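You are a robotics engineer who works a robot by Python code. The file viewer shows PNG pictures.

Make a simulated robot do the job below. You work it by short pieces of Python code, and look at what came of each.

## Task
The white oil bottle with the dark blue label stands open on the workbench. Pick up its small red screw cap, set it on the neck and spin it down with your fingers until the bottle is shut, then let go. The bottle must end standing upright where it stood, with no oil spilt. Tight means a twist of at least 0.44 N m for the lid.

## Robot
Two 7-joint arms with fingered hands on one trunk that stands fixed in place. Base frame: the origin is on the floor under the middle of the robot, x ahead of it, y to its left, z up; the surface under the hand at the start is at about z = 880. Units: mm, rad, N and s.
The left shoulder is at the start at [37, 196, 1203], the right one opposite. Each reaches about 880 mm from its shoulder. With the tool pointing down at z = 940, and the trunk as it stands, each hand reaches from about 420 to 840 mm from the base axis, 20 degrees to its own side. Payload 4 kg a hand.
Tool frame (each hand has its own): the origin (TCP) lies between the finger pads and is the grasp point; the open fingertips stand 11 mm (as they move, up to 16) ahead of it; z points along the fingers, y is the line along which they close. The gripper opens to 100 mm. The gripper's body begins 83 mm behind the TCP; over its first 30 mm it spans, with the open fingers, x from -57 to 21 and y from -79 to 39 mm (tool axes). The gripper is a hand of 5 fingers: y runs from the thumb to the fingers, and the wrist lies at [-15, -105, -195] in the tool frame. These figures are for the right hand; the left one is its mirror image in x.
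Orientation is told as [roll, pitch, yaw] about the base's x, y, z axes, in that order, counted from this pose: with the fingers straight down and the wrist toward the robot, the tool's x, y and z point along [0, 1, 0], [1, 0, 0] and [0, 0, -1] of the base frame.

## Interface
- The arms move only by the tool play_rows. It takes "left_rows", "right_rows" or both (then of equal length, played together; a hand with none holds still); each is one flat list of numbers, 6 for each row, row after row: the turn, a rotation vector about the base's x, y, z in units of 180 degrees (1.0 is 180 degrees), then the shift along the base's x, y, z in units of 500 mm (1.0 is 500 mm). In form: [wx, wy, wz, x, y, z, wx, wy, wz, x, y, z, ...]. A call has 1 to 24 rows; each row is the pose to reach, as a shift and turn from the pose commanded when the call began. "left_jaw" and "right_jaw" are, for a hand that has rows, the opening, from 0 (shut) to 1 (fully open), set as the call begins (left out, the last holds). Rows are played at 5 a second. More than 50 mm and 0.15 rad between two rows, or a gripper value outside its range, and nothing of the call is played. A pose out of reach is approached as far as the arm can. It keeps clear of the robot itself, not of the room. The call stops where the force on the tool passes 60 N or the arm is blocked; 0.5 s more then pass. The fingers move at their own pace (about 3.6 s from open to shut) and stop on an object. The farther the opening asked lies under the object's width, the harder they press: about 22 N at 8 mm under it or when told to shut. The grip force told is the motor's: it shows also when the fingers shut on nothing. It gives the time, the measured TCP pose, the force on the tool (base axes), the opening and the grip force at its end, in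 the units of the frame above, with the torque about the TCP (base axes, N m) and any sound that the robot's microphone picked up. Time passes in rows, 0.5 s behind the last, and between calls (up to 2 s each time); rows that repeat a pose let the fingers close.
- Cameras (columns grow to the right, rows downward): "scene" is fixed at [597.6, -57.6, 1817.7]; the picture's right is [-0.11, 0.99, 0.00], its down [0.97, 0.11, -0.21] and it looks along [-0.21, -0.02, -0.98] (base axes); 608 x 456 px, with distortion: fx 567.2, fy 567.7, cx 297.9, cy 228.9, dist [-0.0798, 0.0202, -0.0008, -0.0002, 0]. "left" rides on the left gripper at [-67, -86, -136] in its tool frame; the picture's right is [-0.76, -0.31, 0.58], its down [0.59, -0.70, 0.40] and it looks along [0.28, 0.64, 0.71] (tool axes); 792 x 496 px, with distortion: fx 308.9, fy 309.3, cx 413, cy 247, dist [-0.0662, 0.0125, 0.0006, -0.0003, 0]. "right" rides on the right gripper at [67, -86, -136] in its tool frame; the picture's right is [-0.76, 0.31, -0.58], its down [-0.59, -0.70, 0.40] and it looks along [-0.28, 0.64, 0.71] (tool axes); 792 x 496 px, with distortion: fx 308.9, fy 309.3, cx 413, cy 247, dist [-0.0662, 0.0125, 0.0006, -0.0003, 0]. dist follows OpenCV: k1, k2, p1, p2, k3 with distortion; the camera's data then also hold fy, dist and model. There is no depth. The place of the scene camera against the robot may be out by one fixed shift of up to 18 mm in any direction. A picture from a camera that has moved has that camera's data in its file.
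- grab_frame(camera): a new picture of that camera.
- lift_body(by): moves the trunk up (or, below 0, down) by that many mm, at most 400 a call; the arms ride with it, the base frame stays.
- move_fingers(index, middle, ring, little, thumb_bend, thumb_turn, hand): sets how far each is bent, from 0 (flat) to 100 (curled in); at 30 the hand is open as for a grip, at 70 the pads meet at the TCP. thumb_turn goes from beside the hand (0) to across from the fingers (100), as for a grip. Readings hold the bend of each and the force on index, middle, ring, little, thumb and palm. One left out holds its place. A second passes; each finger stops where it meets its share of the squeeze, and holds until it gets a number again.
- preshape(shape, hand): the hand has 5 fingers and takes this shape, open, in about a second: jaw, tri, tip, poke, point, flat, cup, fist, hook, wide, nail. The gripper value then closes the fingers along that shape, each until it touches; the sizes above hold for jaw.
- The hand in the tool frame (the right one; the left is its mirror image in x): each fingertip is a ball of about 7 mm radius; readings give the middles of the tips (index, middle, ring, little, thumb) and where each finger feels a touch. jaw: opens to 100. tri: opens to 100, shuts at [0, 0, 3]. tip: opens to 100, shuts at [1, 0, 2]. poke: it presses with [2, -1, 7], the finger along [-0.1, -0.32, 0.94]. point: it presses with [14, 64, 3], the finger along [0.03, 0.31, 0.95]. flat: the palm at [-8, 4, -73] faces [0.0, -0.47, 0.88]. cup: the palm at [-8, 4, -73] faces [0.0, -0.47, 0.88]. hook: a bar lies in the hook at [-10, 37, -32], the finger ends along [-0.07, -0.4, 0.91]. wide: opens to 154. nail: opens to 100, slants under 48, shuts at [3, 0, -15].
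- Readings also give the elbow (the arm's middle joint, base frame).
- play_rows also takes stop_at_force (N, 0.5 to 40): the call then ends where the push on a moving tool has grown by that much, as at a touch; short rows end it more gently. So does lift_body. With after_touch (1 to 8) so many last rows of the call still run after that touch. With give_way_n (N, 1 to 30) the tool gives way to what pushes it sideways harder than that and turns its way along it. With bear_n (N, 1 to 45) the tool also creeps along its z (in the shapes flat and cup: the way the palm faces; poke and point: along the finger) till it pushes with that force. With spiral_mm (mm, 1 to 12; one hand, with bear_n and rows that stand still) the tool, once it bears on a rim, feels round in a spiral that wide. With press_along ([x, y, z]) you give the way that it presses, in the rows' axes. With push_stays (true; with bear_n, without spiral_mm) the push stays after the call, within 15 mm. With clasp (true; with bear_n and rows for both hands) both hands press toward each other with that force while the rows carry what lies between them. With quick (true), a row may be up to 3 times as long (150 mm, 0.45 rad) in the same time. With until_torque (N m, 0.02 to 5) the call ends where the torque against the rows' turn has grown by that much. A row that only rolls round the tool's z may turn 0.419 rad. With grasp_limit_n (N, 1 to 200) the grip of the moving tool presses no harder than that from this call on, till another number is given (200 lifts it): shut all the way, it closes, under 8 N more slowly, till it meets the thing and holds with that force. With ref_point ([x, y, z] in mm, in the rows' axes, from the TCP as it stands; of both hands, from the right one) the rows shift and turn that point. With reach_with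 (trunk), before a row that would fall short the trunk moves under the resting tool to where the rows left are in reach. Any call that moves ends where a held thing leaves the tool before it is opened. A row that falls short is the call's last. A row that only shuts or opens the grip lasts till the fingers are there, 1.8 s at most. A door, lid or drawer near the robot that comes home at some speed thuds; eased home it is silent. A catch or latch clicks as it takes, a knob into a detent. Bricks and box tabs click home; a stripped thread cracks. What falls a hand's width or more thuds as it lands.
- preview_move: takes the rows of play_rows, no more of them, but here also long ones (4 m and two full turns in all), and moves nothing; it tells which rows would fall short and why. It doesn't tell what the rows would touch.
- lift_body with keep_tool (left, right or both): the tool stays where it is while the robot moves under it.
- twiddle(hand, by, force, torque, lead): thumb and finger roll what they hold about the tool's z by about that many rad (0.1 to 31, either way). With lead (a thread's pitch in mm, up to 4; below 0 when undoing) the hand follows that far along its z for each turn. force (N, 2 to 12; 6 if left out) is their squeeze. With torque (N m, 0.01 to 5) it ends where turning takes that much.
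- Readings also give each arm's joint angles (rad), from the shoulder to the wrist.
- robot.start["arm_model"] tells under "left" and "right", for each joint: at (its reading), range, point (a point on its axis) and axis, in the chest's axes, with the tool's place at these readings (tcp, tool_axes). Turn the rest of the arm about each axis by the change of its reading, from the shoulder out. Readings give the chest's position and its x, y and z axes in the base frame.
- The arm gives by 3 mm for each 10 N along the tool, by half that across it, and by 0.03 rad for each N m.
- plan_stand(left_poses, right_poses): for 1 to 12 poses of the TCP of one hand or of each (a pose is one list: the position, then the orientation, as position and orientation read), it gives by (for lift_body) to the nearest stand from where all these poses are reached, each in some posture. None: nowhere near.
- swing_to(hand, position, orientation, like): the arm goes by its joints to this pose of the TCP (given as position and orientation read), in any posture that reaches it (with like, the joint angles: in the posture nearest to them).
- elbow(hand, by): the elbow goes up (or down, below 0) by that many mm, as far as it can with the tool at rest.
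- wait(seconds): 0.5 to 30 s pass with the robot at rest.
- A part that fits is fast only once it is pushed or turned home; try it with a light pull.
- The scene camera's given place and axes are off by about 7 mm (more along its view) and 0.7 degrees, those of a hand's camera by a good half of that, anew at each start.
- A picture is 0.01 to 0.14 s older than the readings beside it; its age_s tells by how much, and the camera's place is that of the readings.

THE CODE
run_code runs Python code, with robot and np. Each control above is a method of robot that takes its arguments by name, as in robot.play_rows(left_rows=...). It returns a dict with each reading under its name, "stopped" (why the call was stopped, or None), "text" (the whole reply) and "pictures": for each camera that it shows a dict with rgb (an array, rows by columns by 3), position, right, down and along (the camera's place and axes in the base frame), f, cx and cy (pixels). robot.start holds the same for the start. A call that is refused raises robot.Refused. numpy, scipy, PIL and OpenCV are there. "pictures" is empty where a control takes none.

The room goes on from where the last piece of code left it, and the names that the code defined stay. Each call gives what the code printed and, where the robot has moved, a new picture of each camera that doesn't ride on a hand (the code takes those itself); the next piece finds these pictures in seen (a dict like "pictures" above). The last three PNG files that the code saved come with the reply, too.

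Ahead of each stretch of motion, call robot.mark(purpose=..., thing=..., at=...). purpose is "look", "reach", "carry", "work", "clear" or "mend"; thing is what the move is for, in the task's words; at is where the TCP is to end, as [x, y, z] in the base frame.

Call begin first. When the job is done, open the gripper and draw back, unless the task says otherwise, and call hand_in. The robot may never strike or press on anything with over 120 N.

Request:
begin()

```text
The code runs in /workdir/runs/start0.
clock: 0.0
left_position: [467.0, 160.3, 1227.2]
left_orientation: [-0.002, 0.0, -0.001]
left_wrist_force: [0.4, 0.1, -0.4]
left_moment: [0.0, 0.0, 0.0]
left_finger_gap: 99.8
left_finger_force: 0.0
left_shape: jaw
left_bend: [30.0, 30.0, 30.0, 30.0, 30.0, 98.0]
left_finger forces: [0.0, 0.0, 0.0, 0.0, 0.1, 0.0]
left_fingertips: [[-6.0, 54.8, -0.3], [10.6, 56.3, 4.0], [28.1, 58.9, -0.5], [42.9, 52.5, -21.1], [-0.3, -57.7, 3.0]]
left_joint angles: [1.614, 0.752, -0.808, 2.061, 1.257, -2.011, 1.058]
left_elbow: [302.0, 411.6, 1221.8]
right_position: [534.2, -304.3, 1206.1]
right_orientation: [0.0, -0.002, 0.0]
right_wrist_force: [0.0, -0.1, 0.1]
right_moment: [0.01, -0.01, -0.01]
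right_finger_gap: 99.8
right_finger_force: 0.0
right_shape: jaw
right_bend: [30.0, 30.0, 30.0, 30.0, 30.0, 98.0]
right_finger forces: [0.0, 0.1, 0.0, 0.1, 0.1, 0.1]
right_fingertips: [[6.2, 55.1, -0.3], [-10.5, 56.7, 4.3], [-27.4, 57.5, 0.2], [-42.6, 53.0, -20.8], [-0.2, -57.5, 3.0]]
right_joint angles: [1.323, 0.86, -0.475, 1.808, 1.054, -1.93, 0.524]
right_elbow: [268.6, -446.9, 1158.1]
trunk travel left (down, up): [-401.0, 346.0]
chest position: [17.6, 0.9, 1204.1]
chest axes: [[0.9983, -0.0003, -0.0577], [0.0003, 1.0, 0.0], [0.0577, 0.0, 0.9983]]
at 0 s; pictures: scene
```

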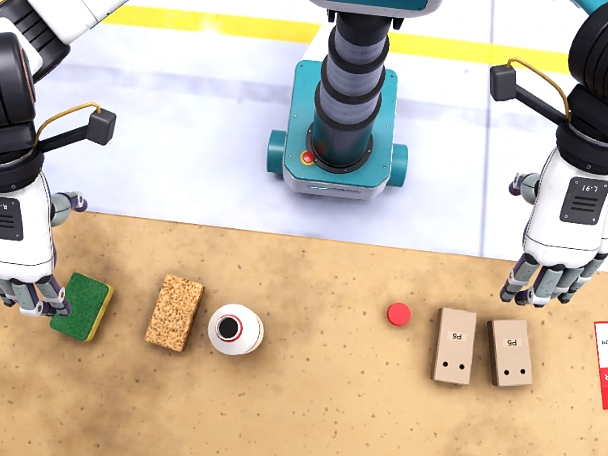

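```python
import numpy as np, cv2
from PIL import Image
print(robot.start.keys())
P={}
for c in ['scene','left','right']:
    r=robot.grab_frame(camera=c)
    p=r['pictures'][c]; P[c]=p
    print(c,{k:v for k,v in p.items() if k!='rgb'})
    im=Image.fromarray(p['rgb']); im=im.resize((im.width*2,im.height*2),Image.LANCZOS); im.save(f'{c}0.png')
print(robot.start['arm_model'])
print([m for m in dir(robot) if not m.startswith('_')])
```

```text
dict_keys(['stopped', 'text', 'clock', 'left_position', 'left_orientation', 'left_wrist_force', 'left_moment', 'left_finger_gap', 'left_finger_force', 'left_shape', 'left_bend', 'left_finger forces', 'left_fingertips', 'left_joint angles', 'left_elbow', 'right_position', 'right_orientation', 'right_wrist_force', 'right_moment', 'right_finger_gap', 'right_finger_force', 'right_shape', 'right_bend', 'right_finger forces', 'right_fingertips', 'right_joint angles', 'right_elbow', 'trunk travel left (down, up)', 'chest position', 'chest axes', 'pictures', 'arm_model'])
scene {'position': array([ 597.6,  -57.6, 1817.7]), 'right': array([-0.1129,  0.9936,  0.    ]), 'down': array([ 0.9717,  0.1104, -0.2086]), 'along': array([-0.2073, -0.0236, -0.978 ]), 'f': 567.2, 'cx': 297.9, 'cy': 228.9, 'fy': 567.7, 'dist': array([-0.0798,  0.0202, -0.0008, -0.0002,  0.    ]), 'model': 'radial', 'age_s': 0.093}
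left {'position': array([ 383.1,   91.1, 1362. ]), 'right': array([-0.3079, -0.7576, -0.5755]), 'down': array([-0.7029,  0.5888, -0.399 ]), 'along': array([ 0.6411,  0.2816, -0.7139]), 'f': 308.9, 'cx': 413.0, 'cy': 247.0, 'fy': 309.3, 'dist': array([-0.0662,  0.0125,  0.0006, -0.0003,  0.    ]), 'model': 'radial', 'age_s': 0.029}
right {'position': array([ 450.4, -238.4, 1343.5]), 'right': array([ 0.3082, -0.7571,  0.5759]), 'down': array([-0.7037, -0.5888, -0.3976]), 'along': array([ 0.6401, -0.2827, -0.7144]), 'f': 308.9, 'cx': 413.0, 'cy': 247.0, 'fy': 309.3, 'dist': array([-0.0662,  0.0125,  0.0006, -0.0003,  0.    ]), 'model': 'radial', 'age_s': 0.02}
{'left': {'at': [1.6153, 0.75189, -0.80879, 2.06141, 1.25716, -2.0101, 1.05697], 'range': [[-1.15192, 2.96706], [-0.40143, 2.56563], [-2.56563, 2.56563], [0.03491, 2.51327], [-2.86234, 2.86234], [-2.00713, 2.00713], [-3.00197, 3.00197]], 'point': [[19.5, 125.2, 0.3], [19.5, 196.2, 0.3], [94.6, 266.6, 3.6], [284.0, 414.6, 33.2], [316.7, 345.5, 106.3], [330.5, 175.7, 238.3], [366.1, 175.7, 196.3]], 'axis': [[0.0, -1.0, 0.0], [-0.0449, 0.0, 0.999], [-0.7296, -0.683, -0.0327], [0.5036, -0.5043, -0.7015], [-0.0642, 0.7879, -0.6125], [-0.6641, -0.4919, -0.5631], [-0.6468, 0.0003, 0.7626]], 'slides': [False, False, False, False, False, False, False], 'tcp': [446.8, 160.6, 49.7], 'tool_axes': [[0.0, 1.0, -0.0005], [0.9983, 0.0001, 0.0576], [0.0576, -0.0005, -0.9983]]}, 'right': {'at': [1.32226, 0.85957, -0.47525, 1.80746, 1.05505, -1.93033, 0.52308], 'range': [[-1.15192, 2.96706], [-0.40143, 2.56563], [-2.56563, 2.56563], [0.03491, 2.51327], [-2.86234, 2.86234], [-2.00713, 2.00713], [-3.00197, 3.00197]], 'point': [[19.5, -125.2, 0.3], [19.5, -196.2, 0.3], [84.6, -274.2, -16.2], [253.5, -447.1, -31.1], [315.8, -419.9, 50.1], [399.9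, -319.1, 220.9], [435.5, -319.1, 178.9]], 'axis': [[0.0, -1.0, 0.0], [-0.2456, 0.0, -0.9694], [0.6327, -0.7576, -0.1603], [-0.5407, -0.5804, 0.609], [0.3906, 0.4679, 0.7928], [0.3815, -0.866, 0.3232], [0.6468, 0.0002, -0.7627]], 'slides': [False, False, False, False, False, False, False], 'tcp': [516.1, -304.1, 32.3], 'tool_axes': [[-0.0005, 1.0, -0.0001], [0.9983, 0.0005, 0.0575], [0.0575, -0.0001, -0.9983]]}}
['Refused', 'start']
at 0 s; pictures: scene0.png, left0.png, right0.png
```

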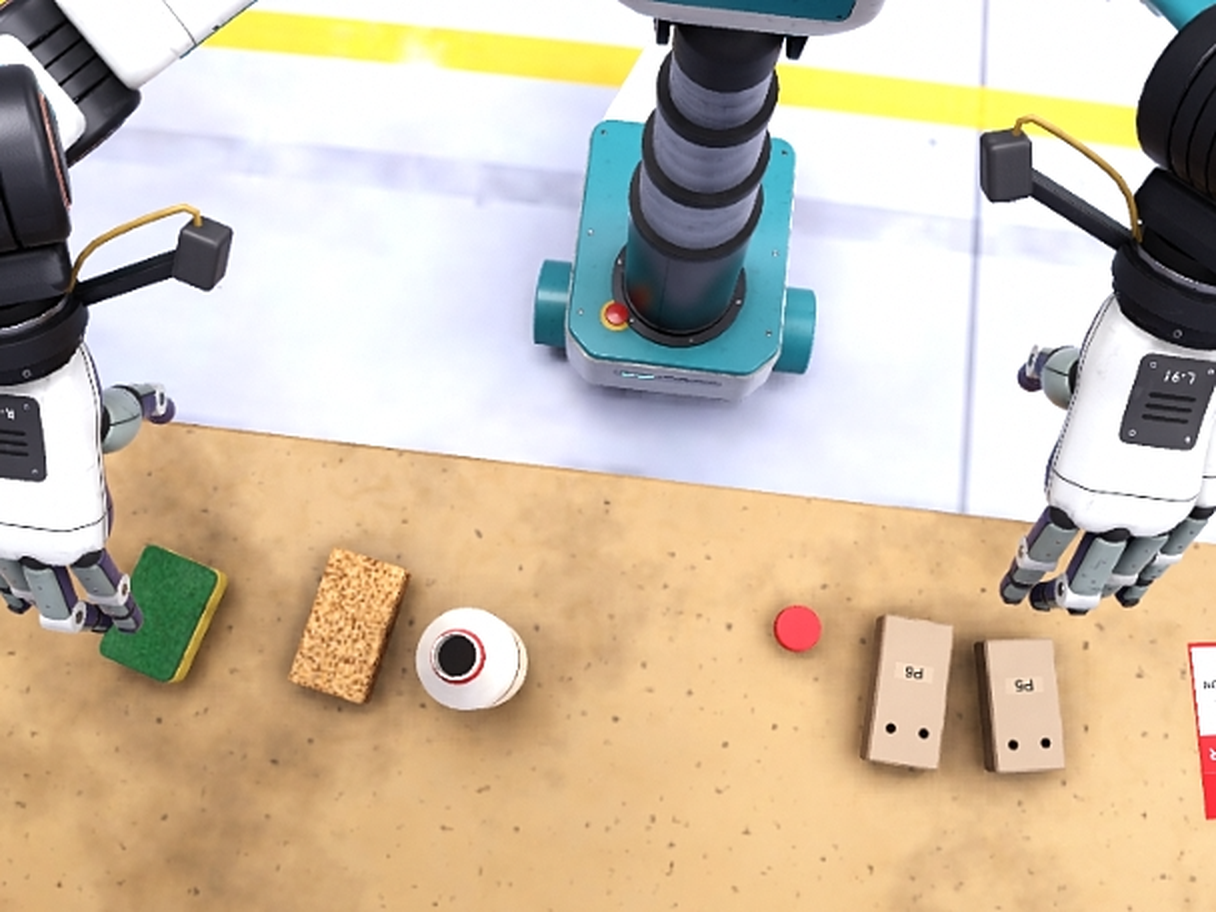

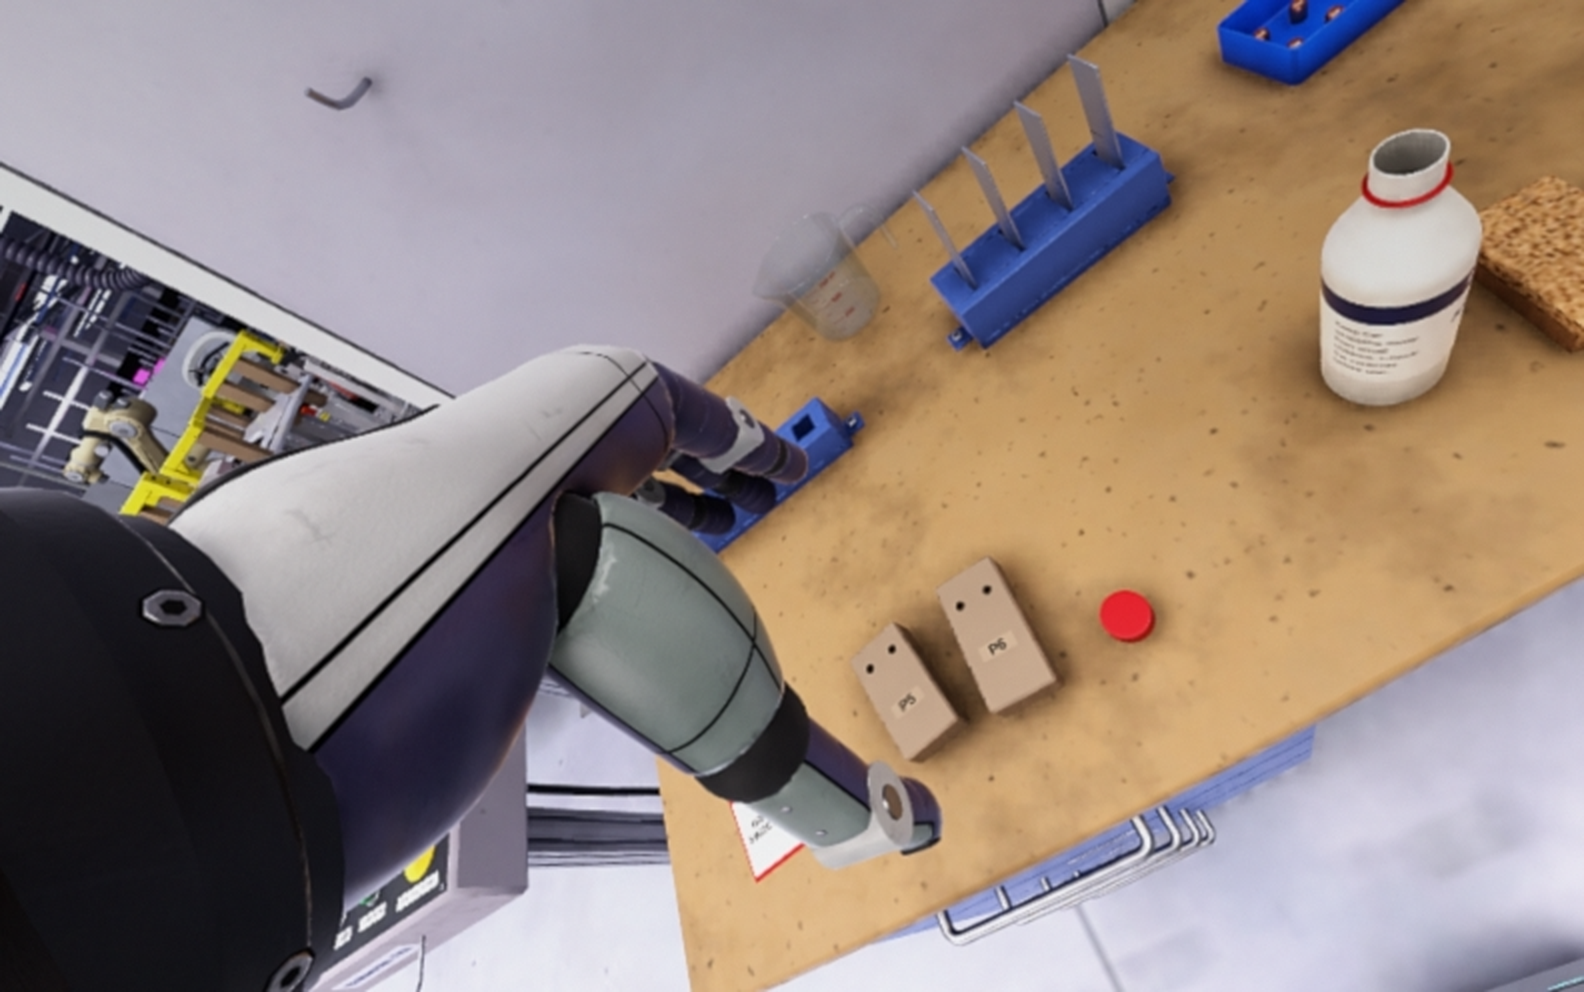

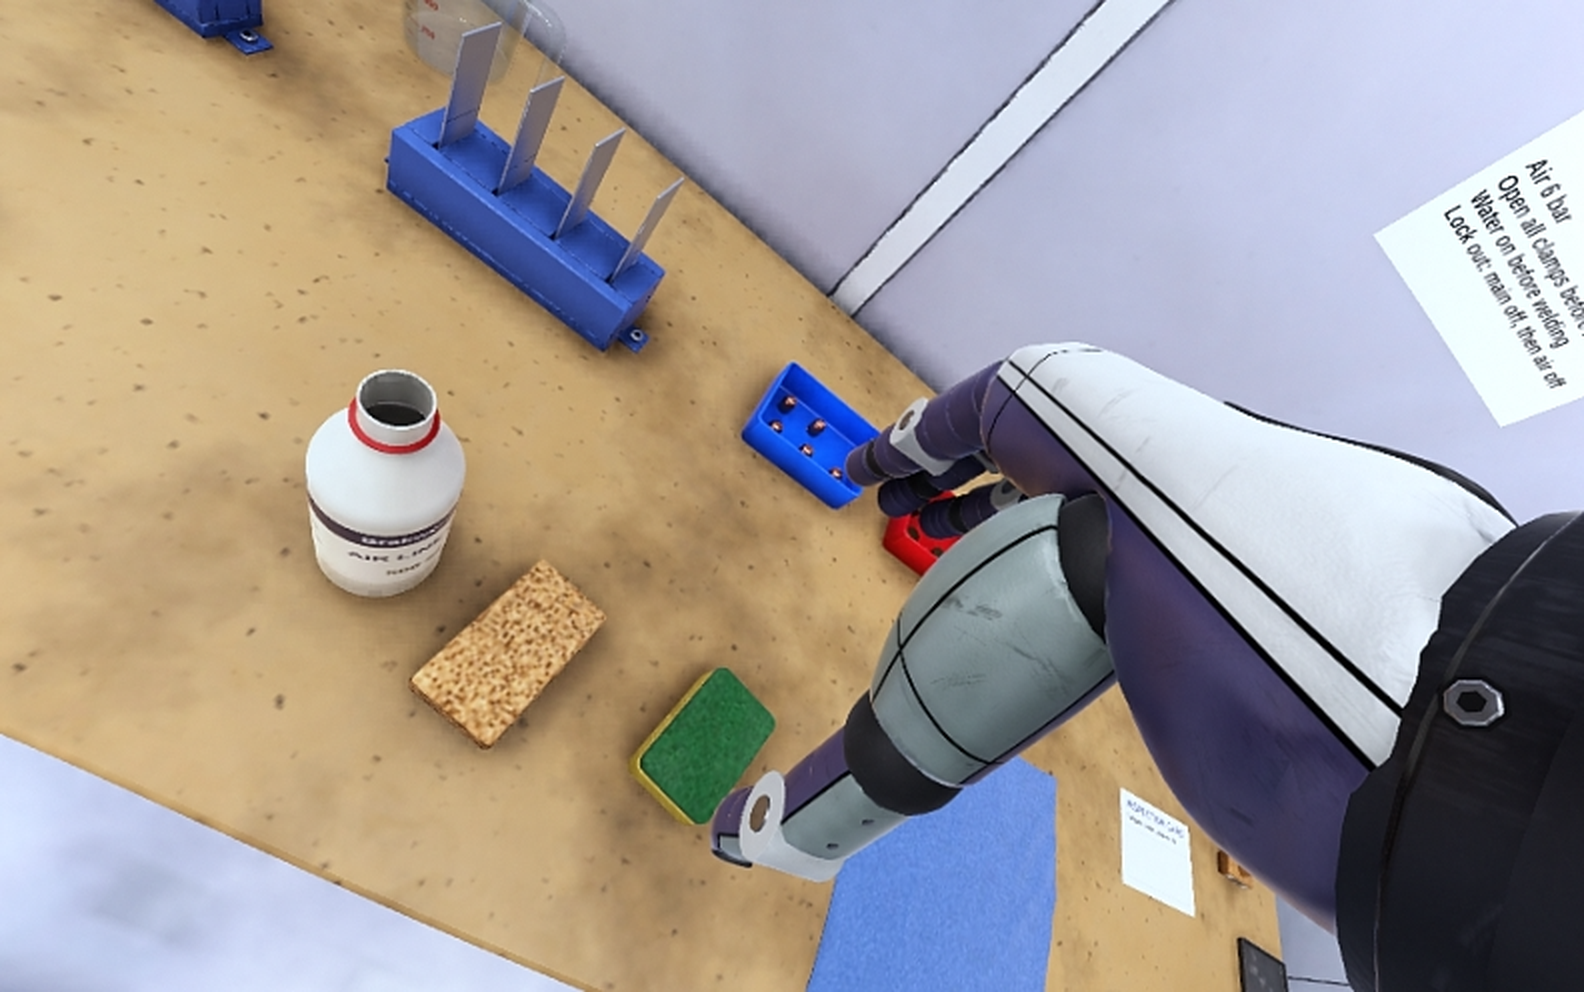

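```python
def crop(p,x0,y0,x1,y1,s,name=None,grid=10):
    im=Image.fromarray(p['rgb']).crop((x0,y0,x1,y1)).resize(((x1-x0)*s,(y1-y0)*s),Image.BICUBIC)
    a=np.array(im)
    if grid:
        for x in range((x0//grid+1)*grid,x1,grid):
            X=int((x-x0+0.5)*s); cv2.line(a,(X,0),(X,8),(0,255,0),1); cv2.putText(a,str(x),(X-12,20),0,0.35,(0,0,255),1)
        for y in range((y0//grid+1)*grid,y1,grid):
            Y=int((y-y0+0.5)*s); cv2.line(a,(0,Y),(8,Y),(0,255,0),1); cv2.putText(a,str(y),(10,Y+4),0,0.35,(0,0,255),1)
    if name: Image.fromarray(a).save(name)
    return a
def K(p): return np.array([[p['f'],0,p['cx']],[0,p['fy'],p['cy']],[0,0,1.]])
def Rm(p): return np.array([p['right'],p['down'],p['along']])
def ray(p,u,v):
    n=cv2.undistortPoints(np.array([[[u,v]]],float),K(p),np.array(p['dist']))[0,0]
    d=Rm(p).T@np.array([n[0],n[1],1]); return d/np.linalg.norm(d)
def onz(p,u,v,z):
    d=ray(p,u,v); o=np.array(p['position']); return o+d*(z-o[2])/d[2]
def proj(p,X):
    X=np.atleast_2d(np.array(X,float)); Xc=(X-p['position'])@Rm(p).T
    return cv2.projectPoints(Xc,np.zeros(3),np.zeros(3),K(p),np.array(p['dist']))[0][:,0]
def tri(obs):
    A=np.zeros((3,3));b=np.zeros(3)
    for p,u,v in obs:
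        d=ray(p,u,v);M=np.eye(3)-np.outer(d,d);A+=M;b+=M@p['position']
    X=np.linalg.solve(A,b)
    return X,[ (proj(p,X)[0]-[u,v]).round(1) for p,u,v in obs]
a=crop(P['scene'],195,290,275,370,8);b=crop(P['scene'],360,275,440,355,8)
Image.fromarray(np.hstack([a,b])).save('a.png')
a=crop(P['left'],640,55,760,215,6);b=crop(P['left'],544,281,584,335,18)[:960]
Image.fromarray(np.hstack([a,b])).save('b.png')
crop(P['right'],135,175,255,310,7,'c.png');
```

```text
at 0 s; pictures: a.png, b.png, c.png
```

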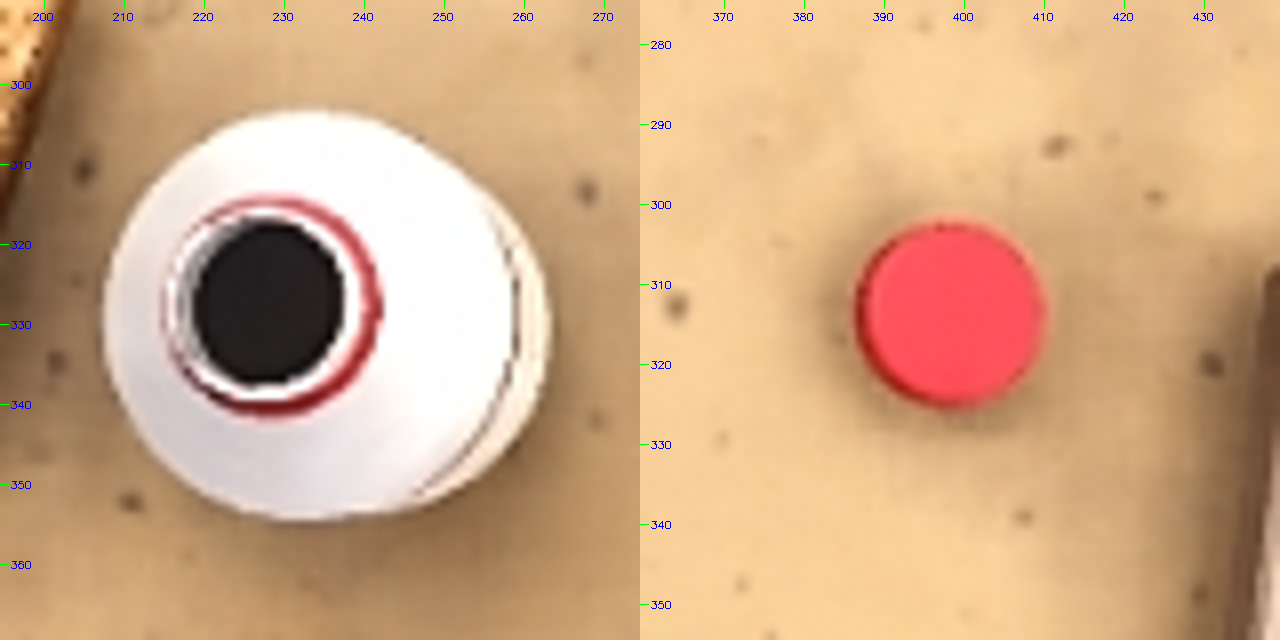

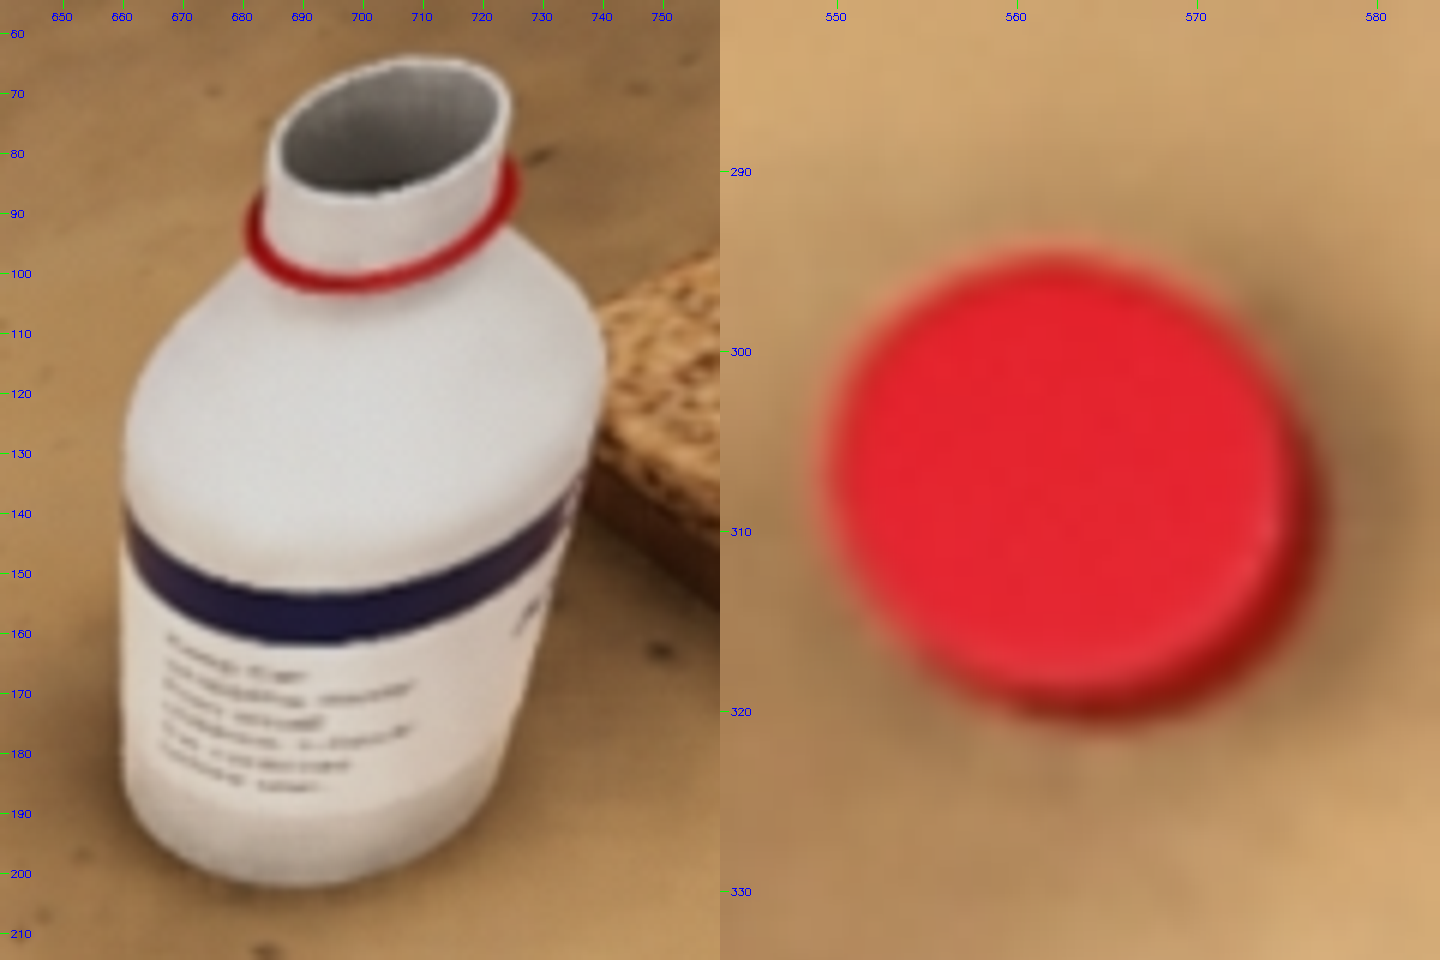

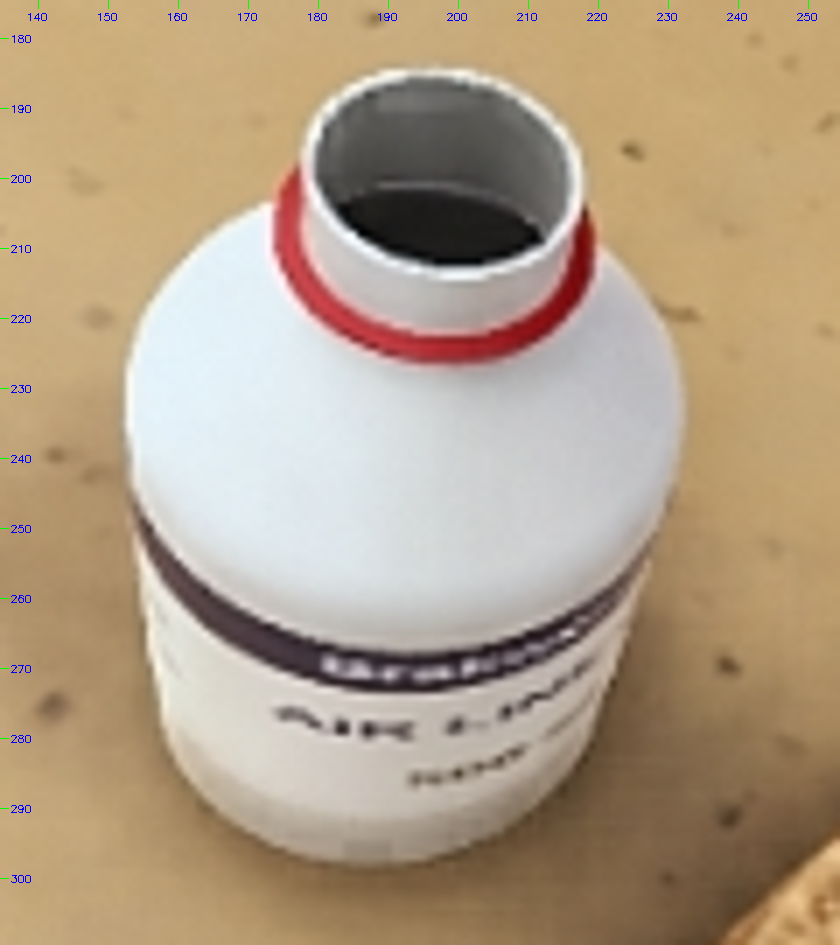

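```python
S,L,Rr=P['scene'],P['left'],P['right']
print('neck LR',tri([(L,704.8,75.7),(Rr,198,199.3)]))
print('neck all',tri([(L,704.8,75.7),(Rr,198,199.3),(S,227,327)]))
print('cap',tri([(L,562.2,306.5),(S,399,313)]))
for z in (880,890,895,900): print(z,onz(L,562.2,306.5,z),onz(S,399,313,z), np.linalg.norm(onz(S,388,313,z)-onz(S,410.3,313,z)))
# other features
print('P6 holes',tri([(L,480,302.7),(S,461.5,366.5)]),tri([(L,493.2,294.7),(S,445,364)]))
print('cork',tri([(Rr,271.5,280),(S,181,351)]),tri([(Rr,302.5,308),(S,144.5,339.5)]),tri([(Rr,205,340.5),(S,203.5,286)]))
print('blade tips', tri([(L,534,27),(Rr,341,88.5)]),tri([(L,534,27),(Rr,333,92)]))
for z in (880,):
    print('bottom L',[onz(L,*uv,z).round(1) for uv in [(661,188),(672,199),(688,202),(705,199.5),(718,190)]])
    print('bottom R',[onz(Rr,*uv,z).round(1) for uv in [(158,280),(170,293.5),(187,298),(205,294),(218,281)]])
```

```text
neck LR (array([ 591.60037237, -144.46834978, 1063.59279761]), [array([1.4, 0.9]), array([ 0.9, -1.4])])
neck all (array([ 585.39527423, -146.97916604, 1069.75386983]), [array([10.5, -3.8]), array([-1.3,  1.1]), array([3.8, 5. ])])
cap (array([525.38626785,  97.41594373, 923.28174283]), [array([ 3. , -0.6]), array([2.2, 1. ])])
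880 [541.00638578 101.97137366 880.        ] [520.59563949 101.08816574 880.        ] 36.89020163152404
890 [537.73031969 101.74582649 890.        ] [521.41684415  99.395853   890.        ] 36.4967900752531
895 [536.09228664 101.6330529  895.        ] [521.82744648  98.54969663 895.        ] 36.30008429711766
900 [534.45425359 101.52027931 900.        ] [522.2380488   97.70354026 900.        ] 36.103378518982204
P6 holes (array([596.05737425, 196.88808072, 927.24064146]), [array([ 0.4, -0.1]), array([0.3, 0. ])]) (array([595.05131373, 171.99517716, 926.69929624]), [array([ 0.9, -0.3]), array([0.9, 0.2])])
cork (array([ 620.75432171, -236.36092941,  928.87230396]), [array([0.1, 0. ]), array([ 0.1, -0.1])]) (array([ 609.5109725 , -291.83476116,  935.67640785]), [array([1.6, 0.2]), array([ 1.4, -0.3])]) (array([ 518.13019825, -217.14233482,  929.59400785]), [array([-1.4,  0.3]), array([-0.7,  0.5])])
blade tips (array([ 897.18911276, -140.12785558, 1037.35233235]), [array([0.4, 0.5]), array([ 0.3, -0.5])]) (array([ 882.38455512, -135.59281098, 1039.96915343]), [array([2.7, 3.2]), array([ 2.2, -3.9])])
bottom L [array([ 608.8, -112.5,  880. ]), array([ 585.6, -109.4,  880. ]), array([ 569.3, -118.9,  880. ]), array([ 559.2, -134.4,  880. ]), array([ 560.3, -154. ,  880. ])]
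bottom R [array([ 559.9, -126. ,  880. ]), array([ 553.7, -147.3,  880. ]), array([ 559.4, -165.9,  880. ]), array([ 575. , -179.1,  880. ]), array([ 598.3, -180.5,  880. ])]
at 0 s; pictures: none, as the robot has not moved
```

```python
def ortho(p,z,xr=(380,900),yr=(-450,350),s=1.5):
    xs=np.arange(xr[1],xr[0],-1/s); ys=np.arange(yr[1],yr[0],-1/s)
    X,Y=np.meshgrid(xs,ys,indexing='ij')
    pts=np.stack([X.ravel(),Y.ravel(),np.full(X.size,z)],1)
    Xc=(pts-p['position'])@Rm(p).T
    x=Xc[:,0]/Xc[:,2];y=Xc[:,1]/Xc[:,2];r2=x*x+y*y;k1,k2,p1,p2,_=p['dist']
    f=1+k1*r2+k2*r2*r2
    u=(x*f+2*p1*x*y+p2*(r2+2*x*x))*p['f']+p['cx']; v=(y*f+p1*(r2+2*y*y)+2*p2*x*y)*p['fy']+p['cy']
    u[Xc[:,2]<=0]=-10
    return cv2.remap(p['rgb'],u.reshape(X.shape).astype('f4'),v.reshape(X.shape).astype('f4'),cv2.INTER_CUBIC)
O={c:ortho(P[c],880) for c in P}
for c,n in zip(P,'abc'): Image.fromarray(O[c]).save(n+'.png')
def hp(a):
    g=cv2.cvtColor(a,cv2.COLOR_RGB2GRAY).astype('f4'); return cv2.GaussianBlur(g,(0,0),1.5)-cv2.GaussianBlur(g,(0,0),8)
def match(A,B,x,y,h=45,m=45,xr=(380,900),yr=(-450,350),s=1.5):
    i=int((xr[1]-x)*s);j=int((yr[1]-y)*s)
    T=hp(A)[i-h:i+h,j-h:j+h]; W=hp(B)[i-h-m:i+h+m,j-h-m:j+h+m]
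    r=cv2.matchTemplate(W,T,cv2.TM_CCOEFF_NORMED); _,mx,_,l=cv2.minMaxLoc(r)
    return round(-(l[1]-m)/s,1),round(-(l[0]-m)/s,1),round(mx,2)
for x,y in [(480,-150),(480,-60),(480,20),(560,-40),(560,30),(640,0),(640,80),(700,-30),(700,50),(760,0),(740,-80)]:
    print(x,y,'L->R',match(O['left'],O['right'],x,y),'L->S',match(O['left'],O['scene'],x,y),'R->S',match(O['right'],O['scene'],x,y))
```

```text
480 -150 L->R (-4.7, -6.0, 0.19) L->S (-16.0, -11.3, 0.18) R->S (-11.3, -4.7, 0.95)
480 -60 L->R (-4.7, -6.7, 0.2) L->S (-16.0, -8.0, 0.92) R->S (-1.3, -20.0, 0.21)
480 20 L->R (-27.3, 30.0, 1.0) L->S (-15.3, -6.0, 0.95) R->S (-22.0, 24.7, 0.27)
560 -40 L->R (-4.7, -5.3, 0.96) L->S (-13.3, -7.3, 0.91) R->S (-8.7, -2.0, 0.94)
560 30 L->R (-4.0, -6.7, 0.27) L->S (-13.3, -5.3, 0.95) R->S (-15.3, 30.0, 0.32)
640 0 L->R (-4.7, -6.0, 0.73) L->S (-11.3, -8.0, 0.63) R->S (-6.0, -0.7, 0.87)
640 80 L->R (-4.7, -6.0, 0.93) L->S (-10.7, -4.7, 0.91) R->S (-6.0, 0.7, 0.76)
700 -30 L->R (-16.0, 28.7, 0.31) L->S (-10.0, -8.0, 0.89) R->S (-5.3, -2.7, 0.54)
700 50 L->R (-4.7, -5.3, 0.95) L->S (-9.3, -6.0, 0.91) R->S (-4.0, 0.0, 0.94)
760 0 L->R (-4.7, -5.3, 0.92) L->S (-29.3, -8.0, 0.16) R->S (-25.3, 10.0, 0.15)
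740 -80 L->R (-2.7, -5.3, 0.6) L->S (-10.7, -10.0, 0.5) R->S (-10.0, -30.0, 0.14)
at 0 s; pictures: a.png, b.png, c.png
```

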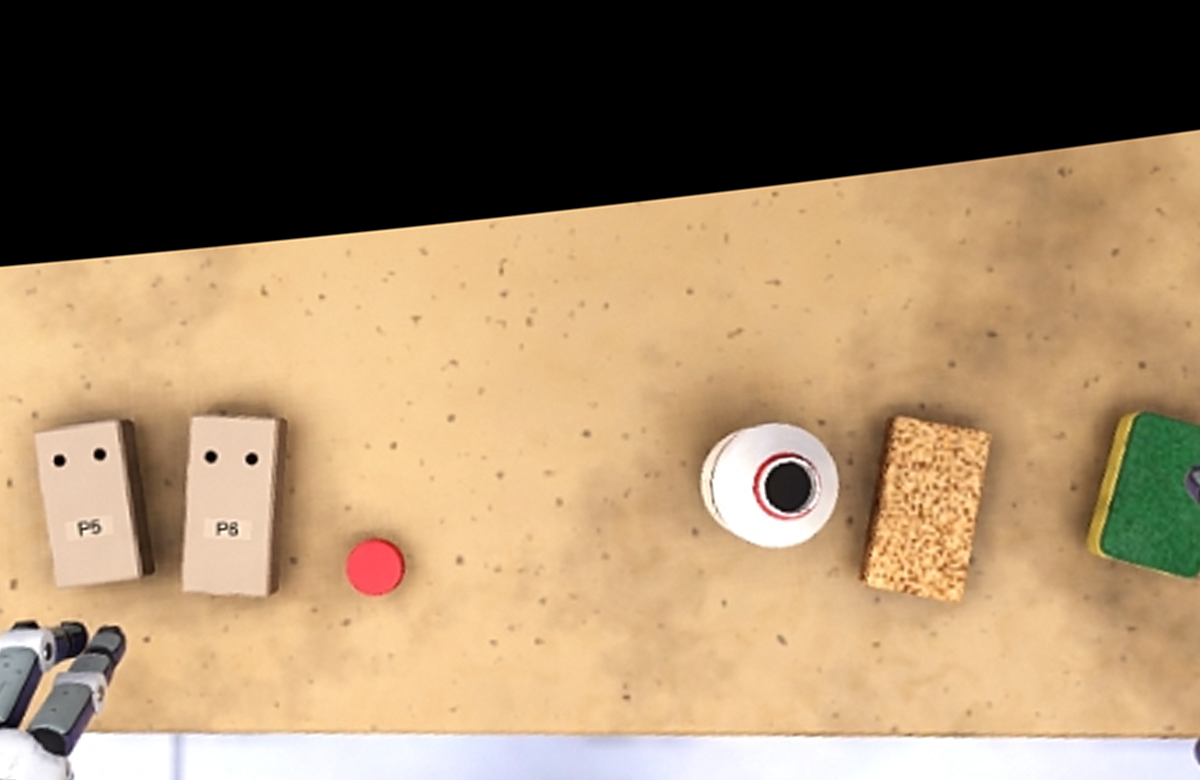

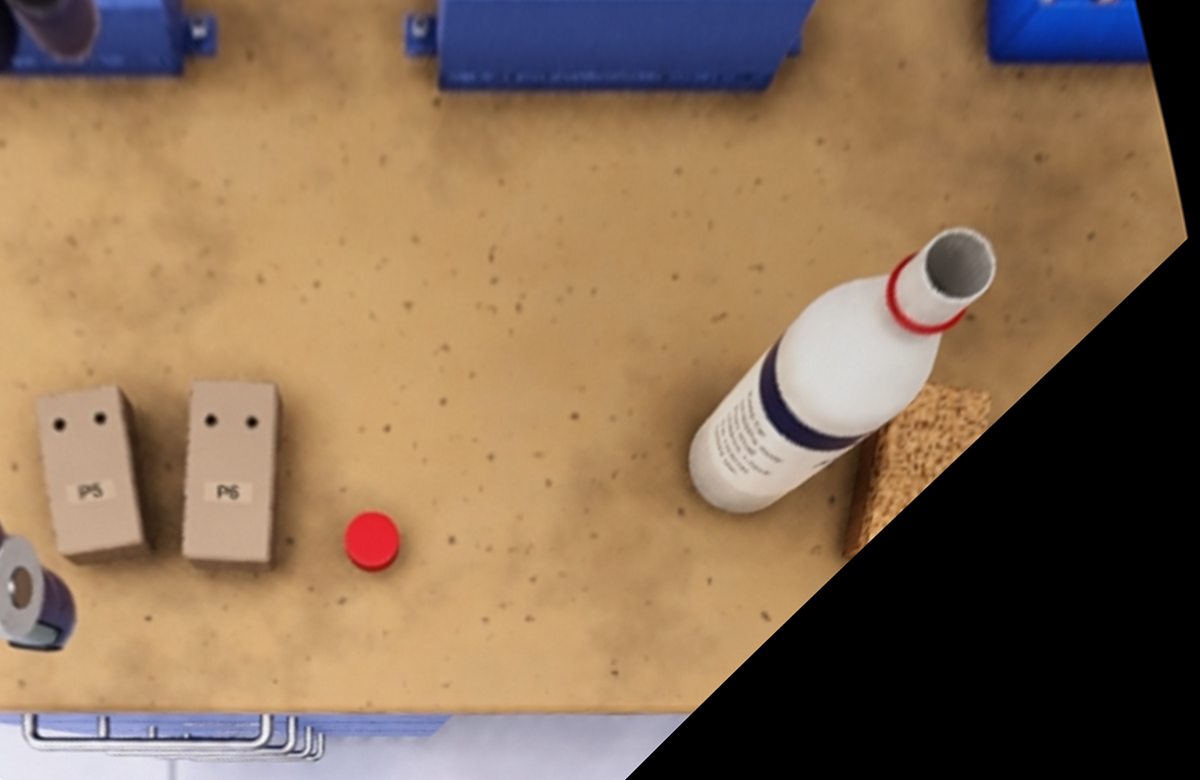

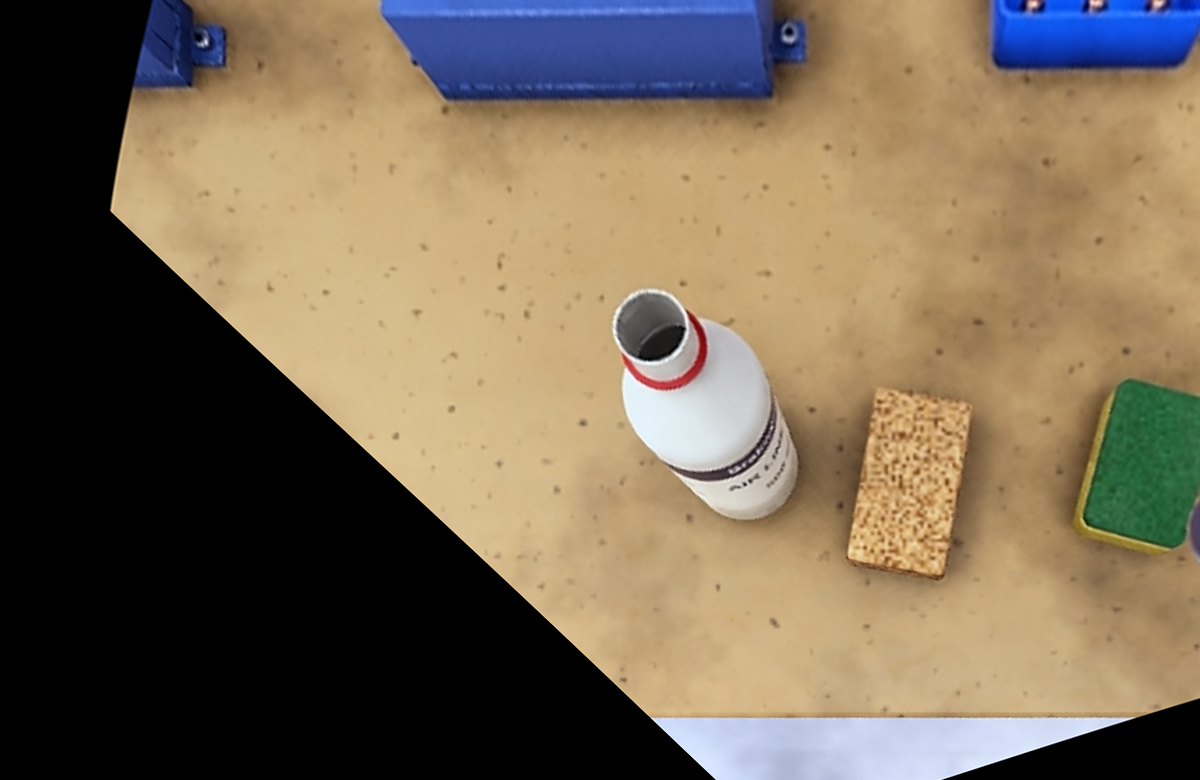

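```python
from scipy.spatial.transform import Rotation as Ro, Slerp
R0=np.array([[0,1,0],[1,0,0],[0,0,-1.]]).T
def Rtool(o): return Ro.from_euler('xyz',o).as_matrix()@R0
def circ(c,r,n=72):
    t=np.linspace(0,2*np.pi,n); return np.stack([c[0]+r*np.cos(t),c[1]+r*np.sin(t),np.full(n,c[2])],1)
def overlay(p,box,s,curves,name=None,pts=()):
    a=crop(p,*box,s)
    for C in curves:
        uv=(proj(p,C)-box[:2]+0.5)*s
        cv2.polylines(a,[(uv*16).astype(np.int32)],False,(0,200,0),1,cv2.LINE_AA,4)
    for X in pts:
        uv=((proj(p,X)-box[:2]+0.5)*s)[0]; cv2.drawMarker(a,tuple(int(v) for v in uv),(0,255,255),cv2.MARKER_CROSS,10,1)
    if name: Image.fromarray(a).save(name)
    return a
bx,by=591.5,-144.5
cv=[circ((bx,by,z),r) for z,r in [(878,37),(985,37),(1005,37),(1046,18),(1063.5,15.7)]]
overlay(L,(640,55,760,215),6,cv,'a.png');overlay(Rr,(135,175,255,310),7,cv,'b.png')
print('cork',tri([(L,774,88.5),(Rr,271.5,280)]))
print(robot.plan_stand(left_poses=[[535,101,897,0,0,-0.6],[591,-144,1100,0,0,-0.6],[591,-144,1065,0,0,-0.6],[591,-144,1065,0,0,-1.4]],right_poses=[[547,-220,980,np.pi/2,0,-0.52],[595,-138,980,np.pi/2,0,-0.52]]*2)['text'])
def row(p0,o0,p1,o1):
    w=(Ro.from_euler('xyz',o1)*Ro.from_euler('xyz',o0).inv()).as_rotvec()/np.pi
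    return list(w)+list((np.array(p1,float)-p0)/500)
st=robot.start
lp,lo,rp,ro=[np.array(st[k]) for k in ('left_position','left_orientation','right_position','right_orientation')]
for yaw in (-0.52,-0.8):
  print(robot.preview_move(left_rows=row(lp,lo,[535,101,970],[0,0,-0.6])+row(lp,lo,[535,101,897],[0,0,-0.6])+row(lp,lo,[540,60,1100],[0,0,-0.6])+row(lp,lo,[591,-144,1100],[0,0,-0.6])+row(lp,lo,[591,-144,1065],[0,0,-0.6])+row(lp,lo,[591,-144,1065],[0,0,-1.4]),
   right_rows=row(rp,ro,[547,-220,980],[np.pi/2,0,yaw])+row(rp,ro,[595,-138,980],[np.pi/2,0,yaw])*5)['text'])
```

```text
cork (array([ 597.79713585, -237.29000239,  967.04066303]), [array([-5.8, -3.2]), array([-2.9,  5.1])])
by: 0.0
every row is in reach
left fingertips at the last pose, as now bent (base frame): [[594.0, -199.0, 1066.0], [611.0, -198.0, 1062.0], [628.0, -196.0, 1066.0], [642.0, -189.0, 1087.0], [581.0, -87.0, 1063.0]]
right fingertips at the last pose, as now bent (base frame): [[643.0, -165.0, 986.0], [647.0, -163.0, 969.0], [645.0, -166.0, 952.0], [631.0, -182.0, 937.0], [547.0, -107.0, 980.0]]
every row is in reach
left fingertips at the last pose, as now bent (base frame): [[594.0, -199.0, 1066.0], [611.0, -198.0, 1062.0], [628.0, -196.0, 1066.0], [642.0, -189.0, 1087.0], [581.0, -87.0, 1063.0]]
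right fingertips at the last pose, as now bent (base frame): [[634.0, -177.0, 986.0], [638.0, -176.0, 969.0], [635.0, -179.0, 952.0], [618.0, -190.0, 937.0], [557.0, -94.0, 980.0]]
at 0 s; pictures: scene, a.png, b.png
```

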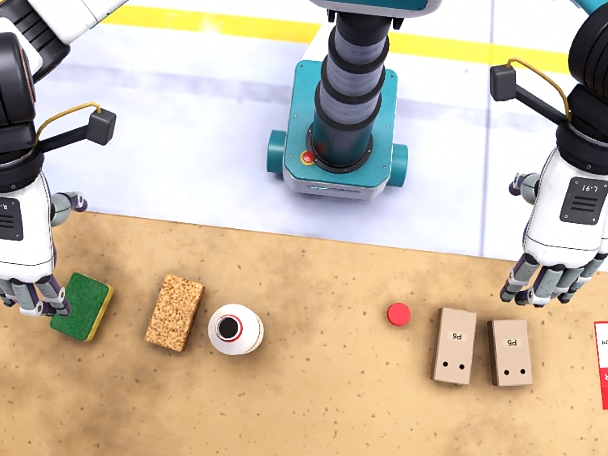

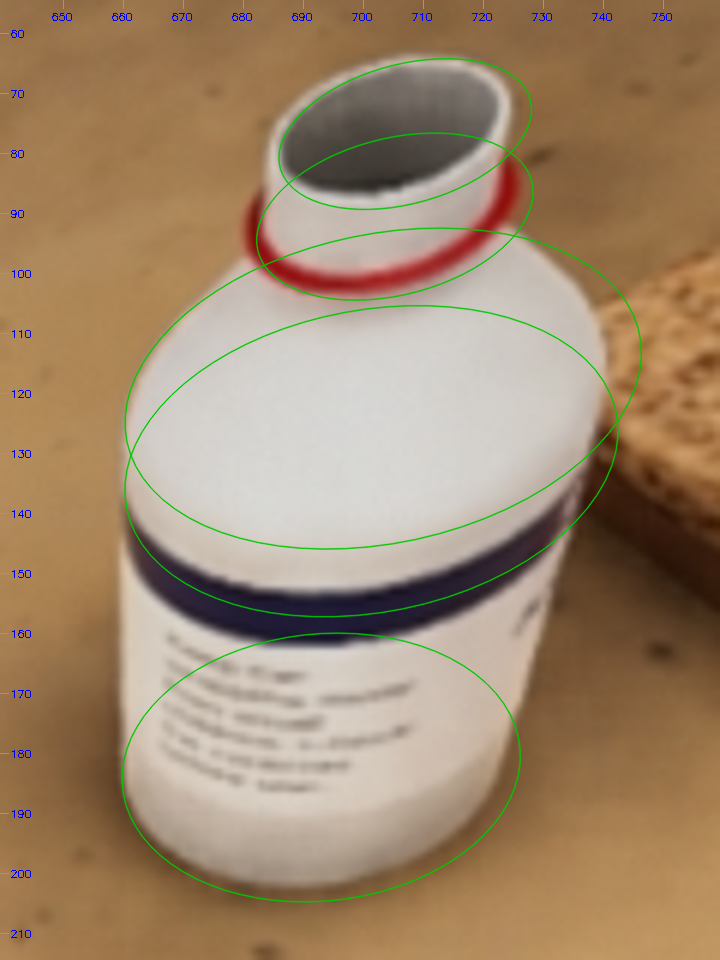

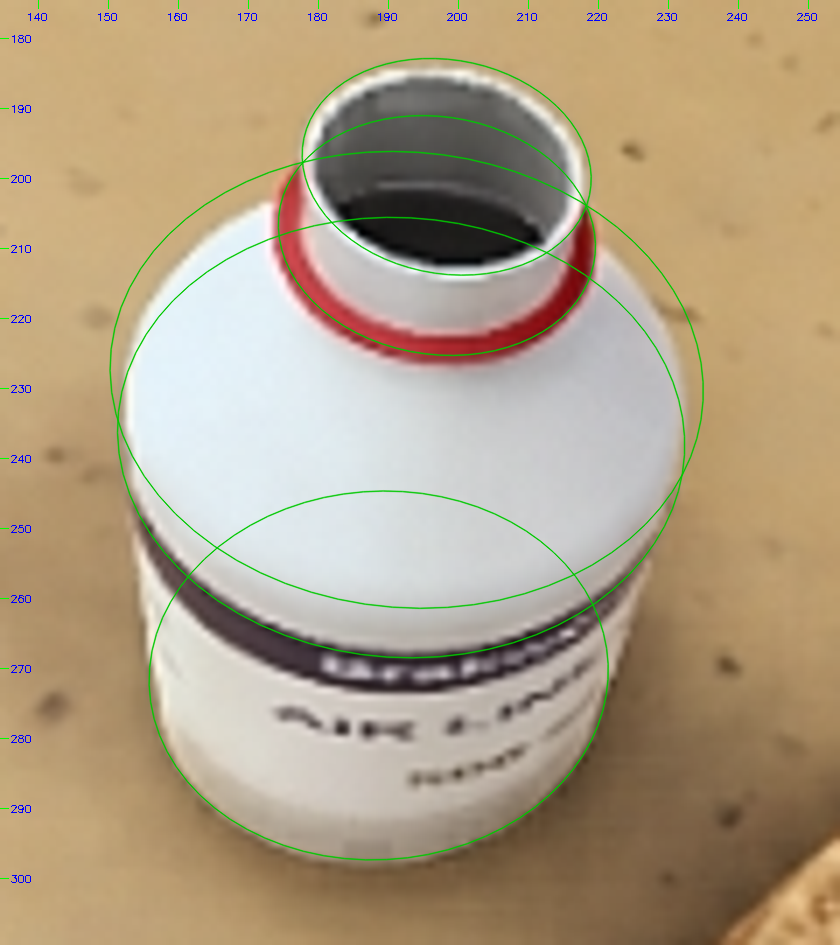

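```python
print('cork',tri([(L,774,88.5),(Rr,302.5,308)]))
robot.mark(purpose='reach',thing='small red screw cap',at=[535,100,897])
r=robot.preshape(shape='tip',hand='left'); print(r['text'])
P['left1']=robot.grab_frame(camera='left')['pictures']['left']
def tipsW(r,h):
    return np.array(r[h+'_position'])+np.array(r[h+'_fingertips'])@Rtool(r[h+'_orientation']).T
def ball(p,c,rad=7):
    d=c-p['position'];d/=np.linalg.norm(d);a=np.cross(d,[0.1,0.2,1]);a/=np.linalg.norm(a);b=np.cross(d,a)
    t=np.linspace(0,2*np.pi,40); return c+rad*(np.outer(np.cos(t),a)+np.outer(np.sin(t),b))
p=P['left1']
overlay(p,(280,170,600,460),4,[ball(p,c) for c in tipsW(r,'left')],'a.png',[r['left_position']]);
```

```text
cork (array([ 625.6607171 , -294.58748536,  896.1478391 ]), [array([1.3, 0.6]), array([ 0.5, -1.1])])
clock: 0.9
left_position: [466.9, 160.4, 1227.2]
left_orientation: [-0.002, 0.0, -0.001]
left_wrist_force: [0.7, 0.8, -0.4]
left_moment: [-0.04, 0.0, 0.0]
left_finger_gap: 99.8
left_finger_force: 0.0
left_shape: tip
left_bend: [30.0, 89.0, 91.0, 92.0, 29.0, 98.0]
left_finger forces: [0.0, 0.0, 0.0, 0.1, 0.0, 0.0]
left_fingertips: [[-1.9, 55.2, -0.1], [8.8, -9.3, -30.3], [24.5, -14.9, -35.5], [34.2, -14.4, -42.1], [-0.3, -57.7, 3.0]]
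left_joint angles: [1.616, 0.752, -0.808, 2.061, 1.257, -2.011, 1.058]
left_elbow: [302.0, 411.6, 1221.8]
right_position: [534.1, -304.3, 1206.1]
right_orientation: [0.0, -0.002, 0.0]
right_wrist_force: [0.7, -0.9, 0.1]
right_moment: [0.0, 0.02, 0.02]
right_finger_gap: 99.8
right_finger_force: 0.1
right_shape: jaw
right_bend: [30.0, 30.0, 30.0, 30.0, 30.0, 98.0]
right_finger forces: [0.1, 0.1, 0.1, 0.1, 0.0, 0.1]
right_fingertips: [[6.2, 55.1, -0.3], [-10.5, 56.7, 4.3], [-27.4, 57.5, 0.2], [-42.6, 53.0, -20.8], [-0.2, -57.5, 3.0]]
right_joint angles: [1.323, 0.859, -0.475, 1.808, 1.054, -1.93, 0.524]
right_elbow: [268.6, -446.9, 1158.1]
trunk travel left (down, up): [-401.0, 346.0]
chest position: [17.6, 0.8, 1204.1]
chest axes: [[0.9983, -0.0003, -0.0577], [0.0003, 1.0, 0.0], [0.0577, -0.0001, 0.9983]]
at 1 s; pictures: scene, a.png
```

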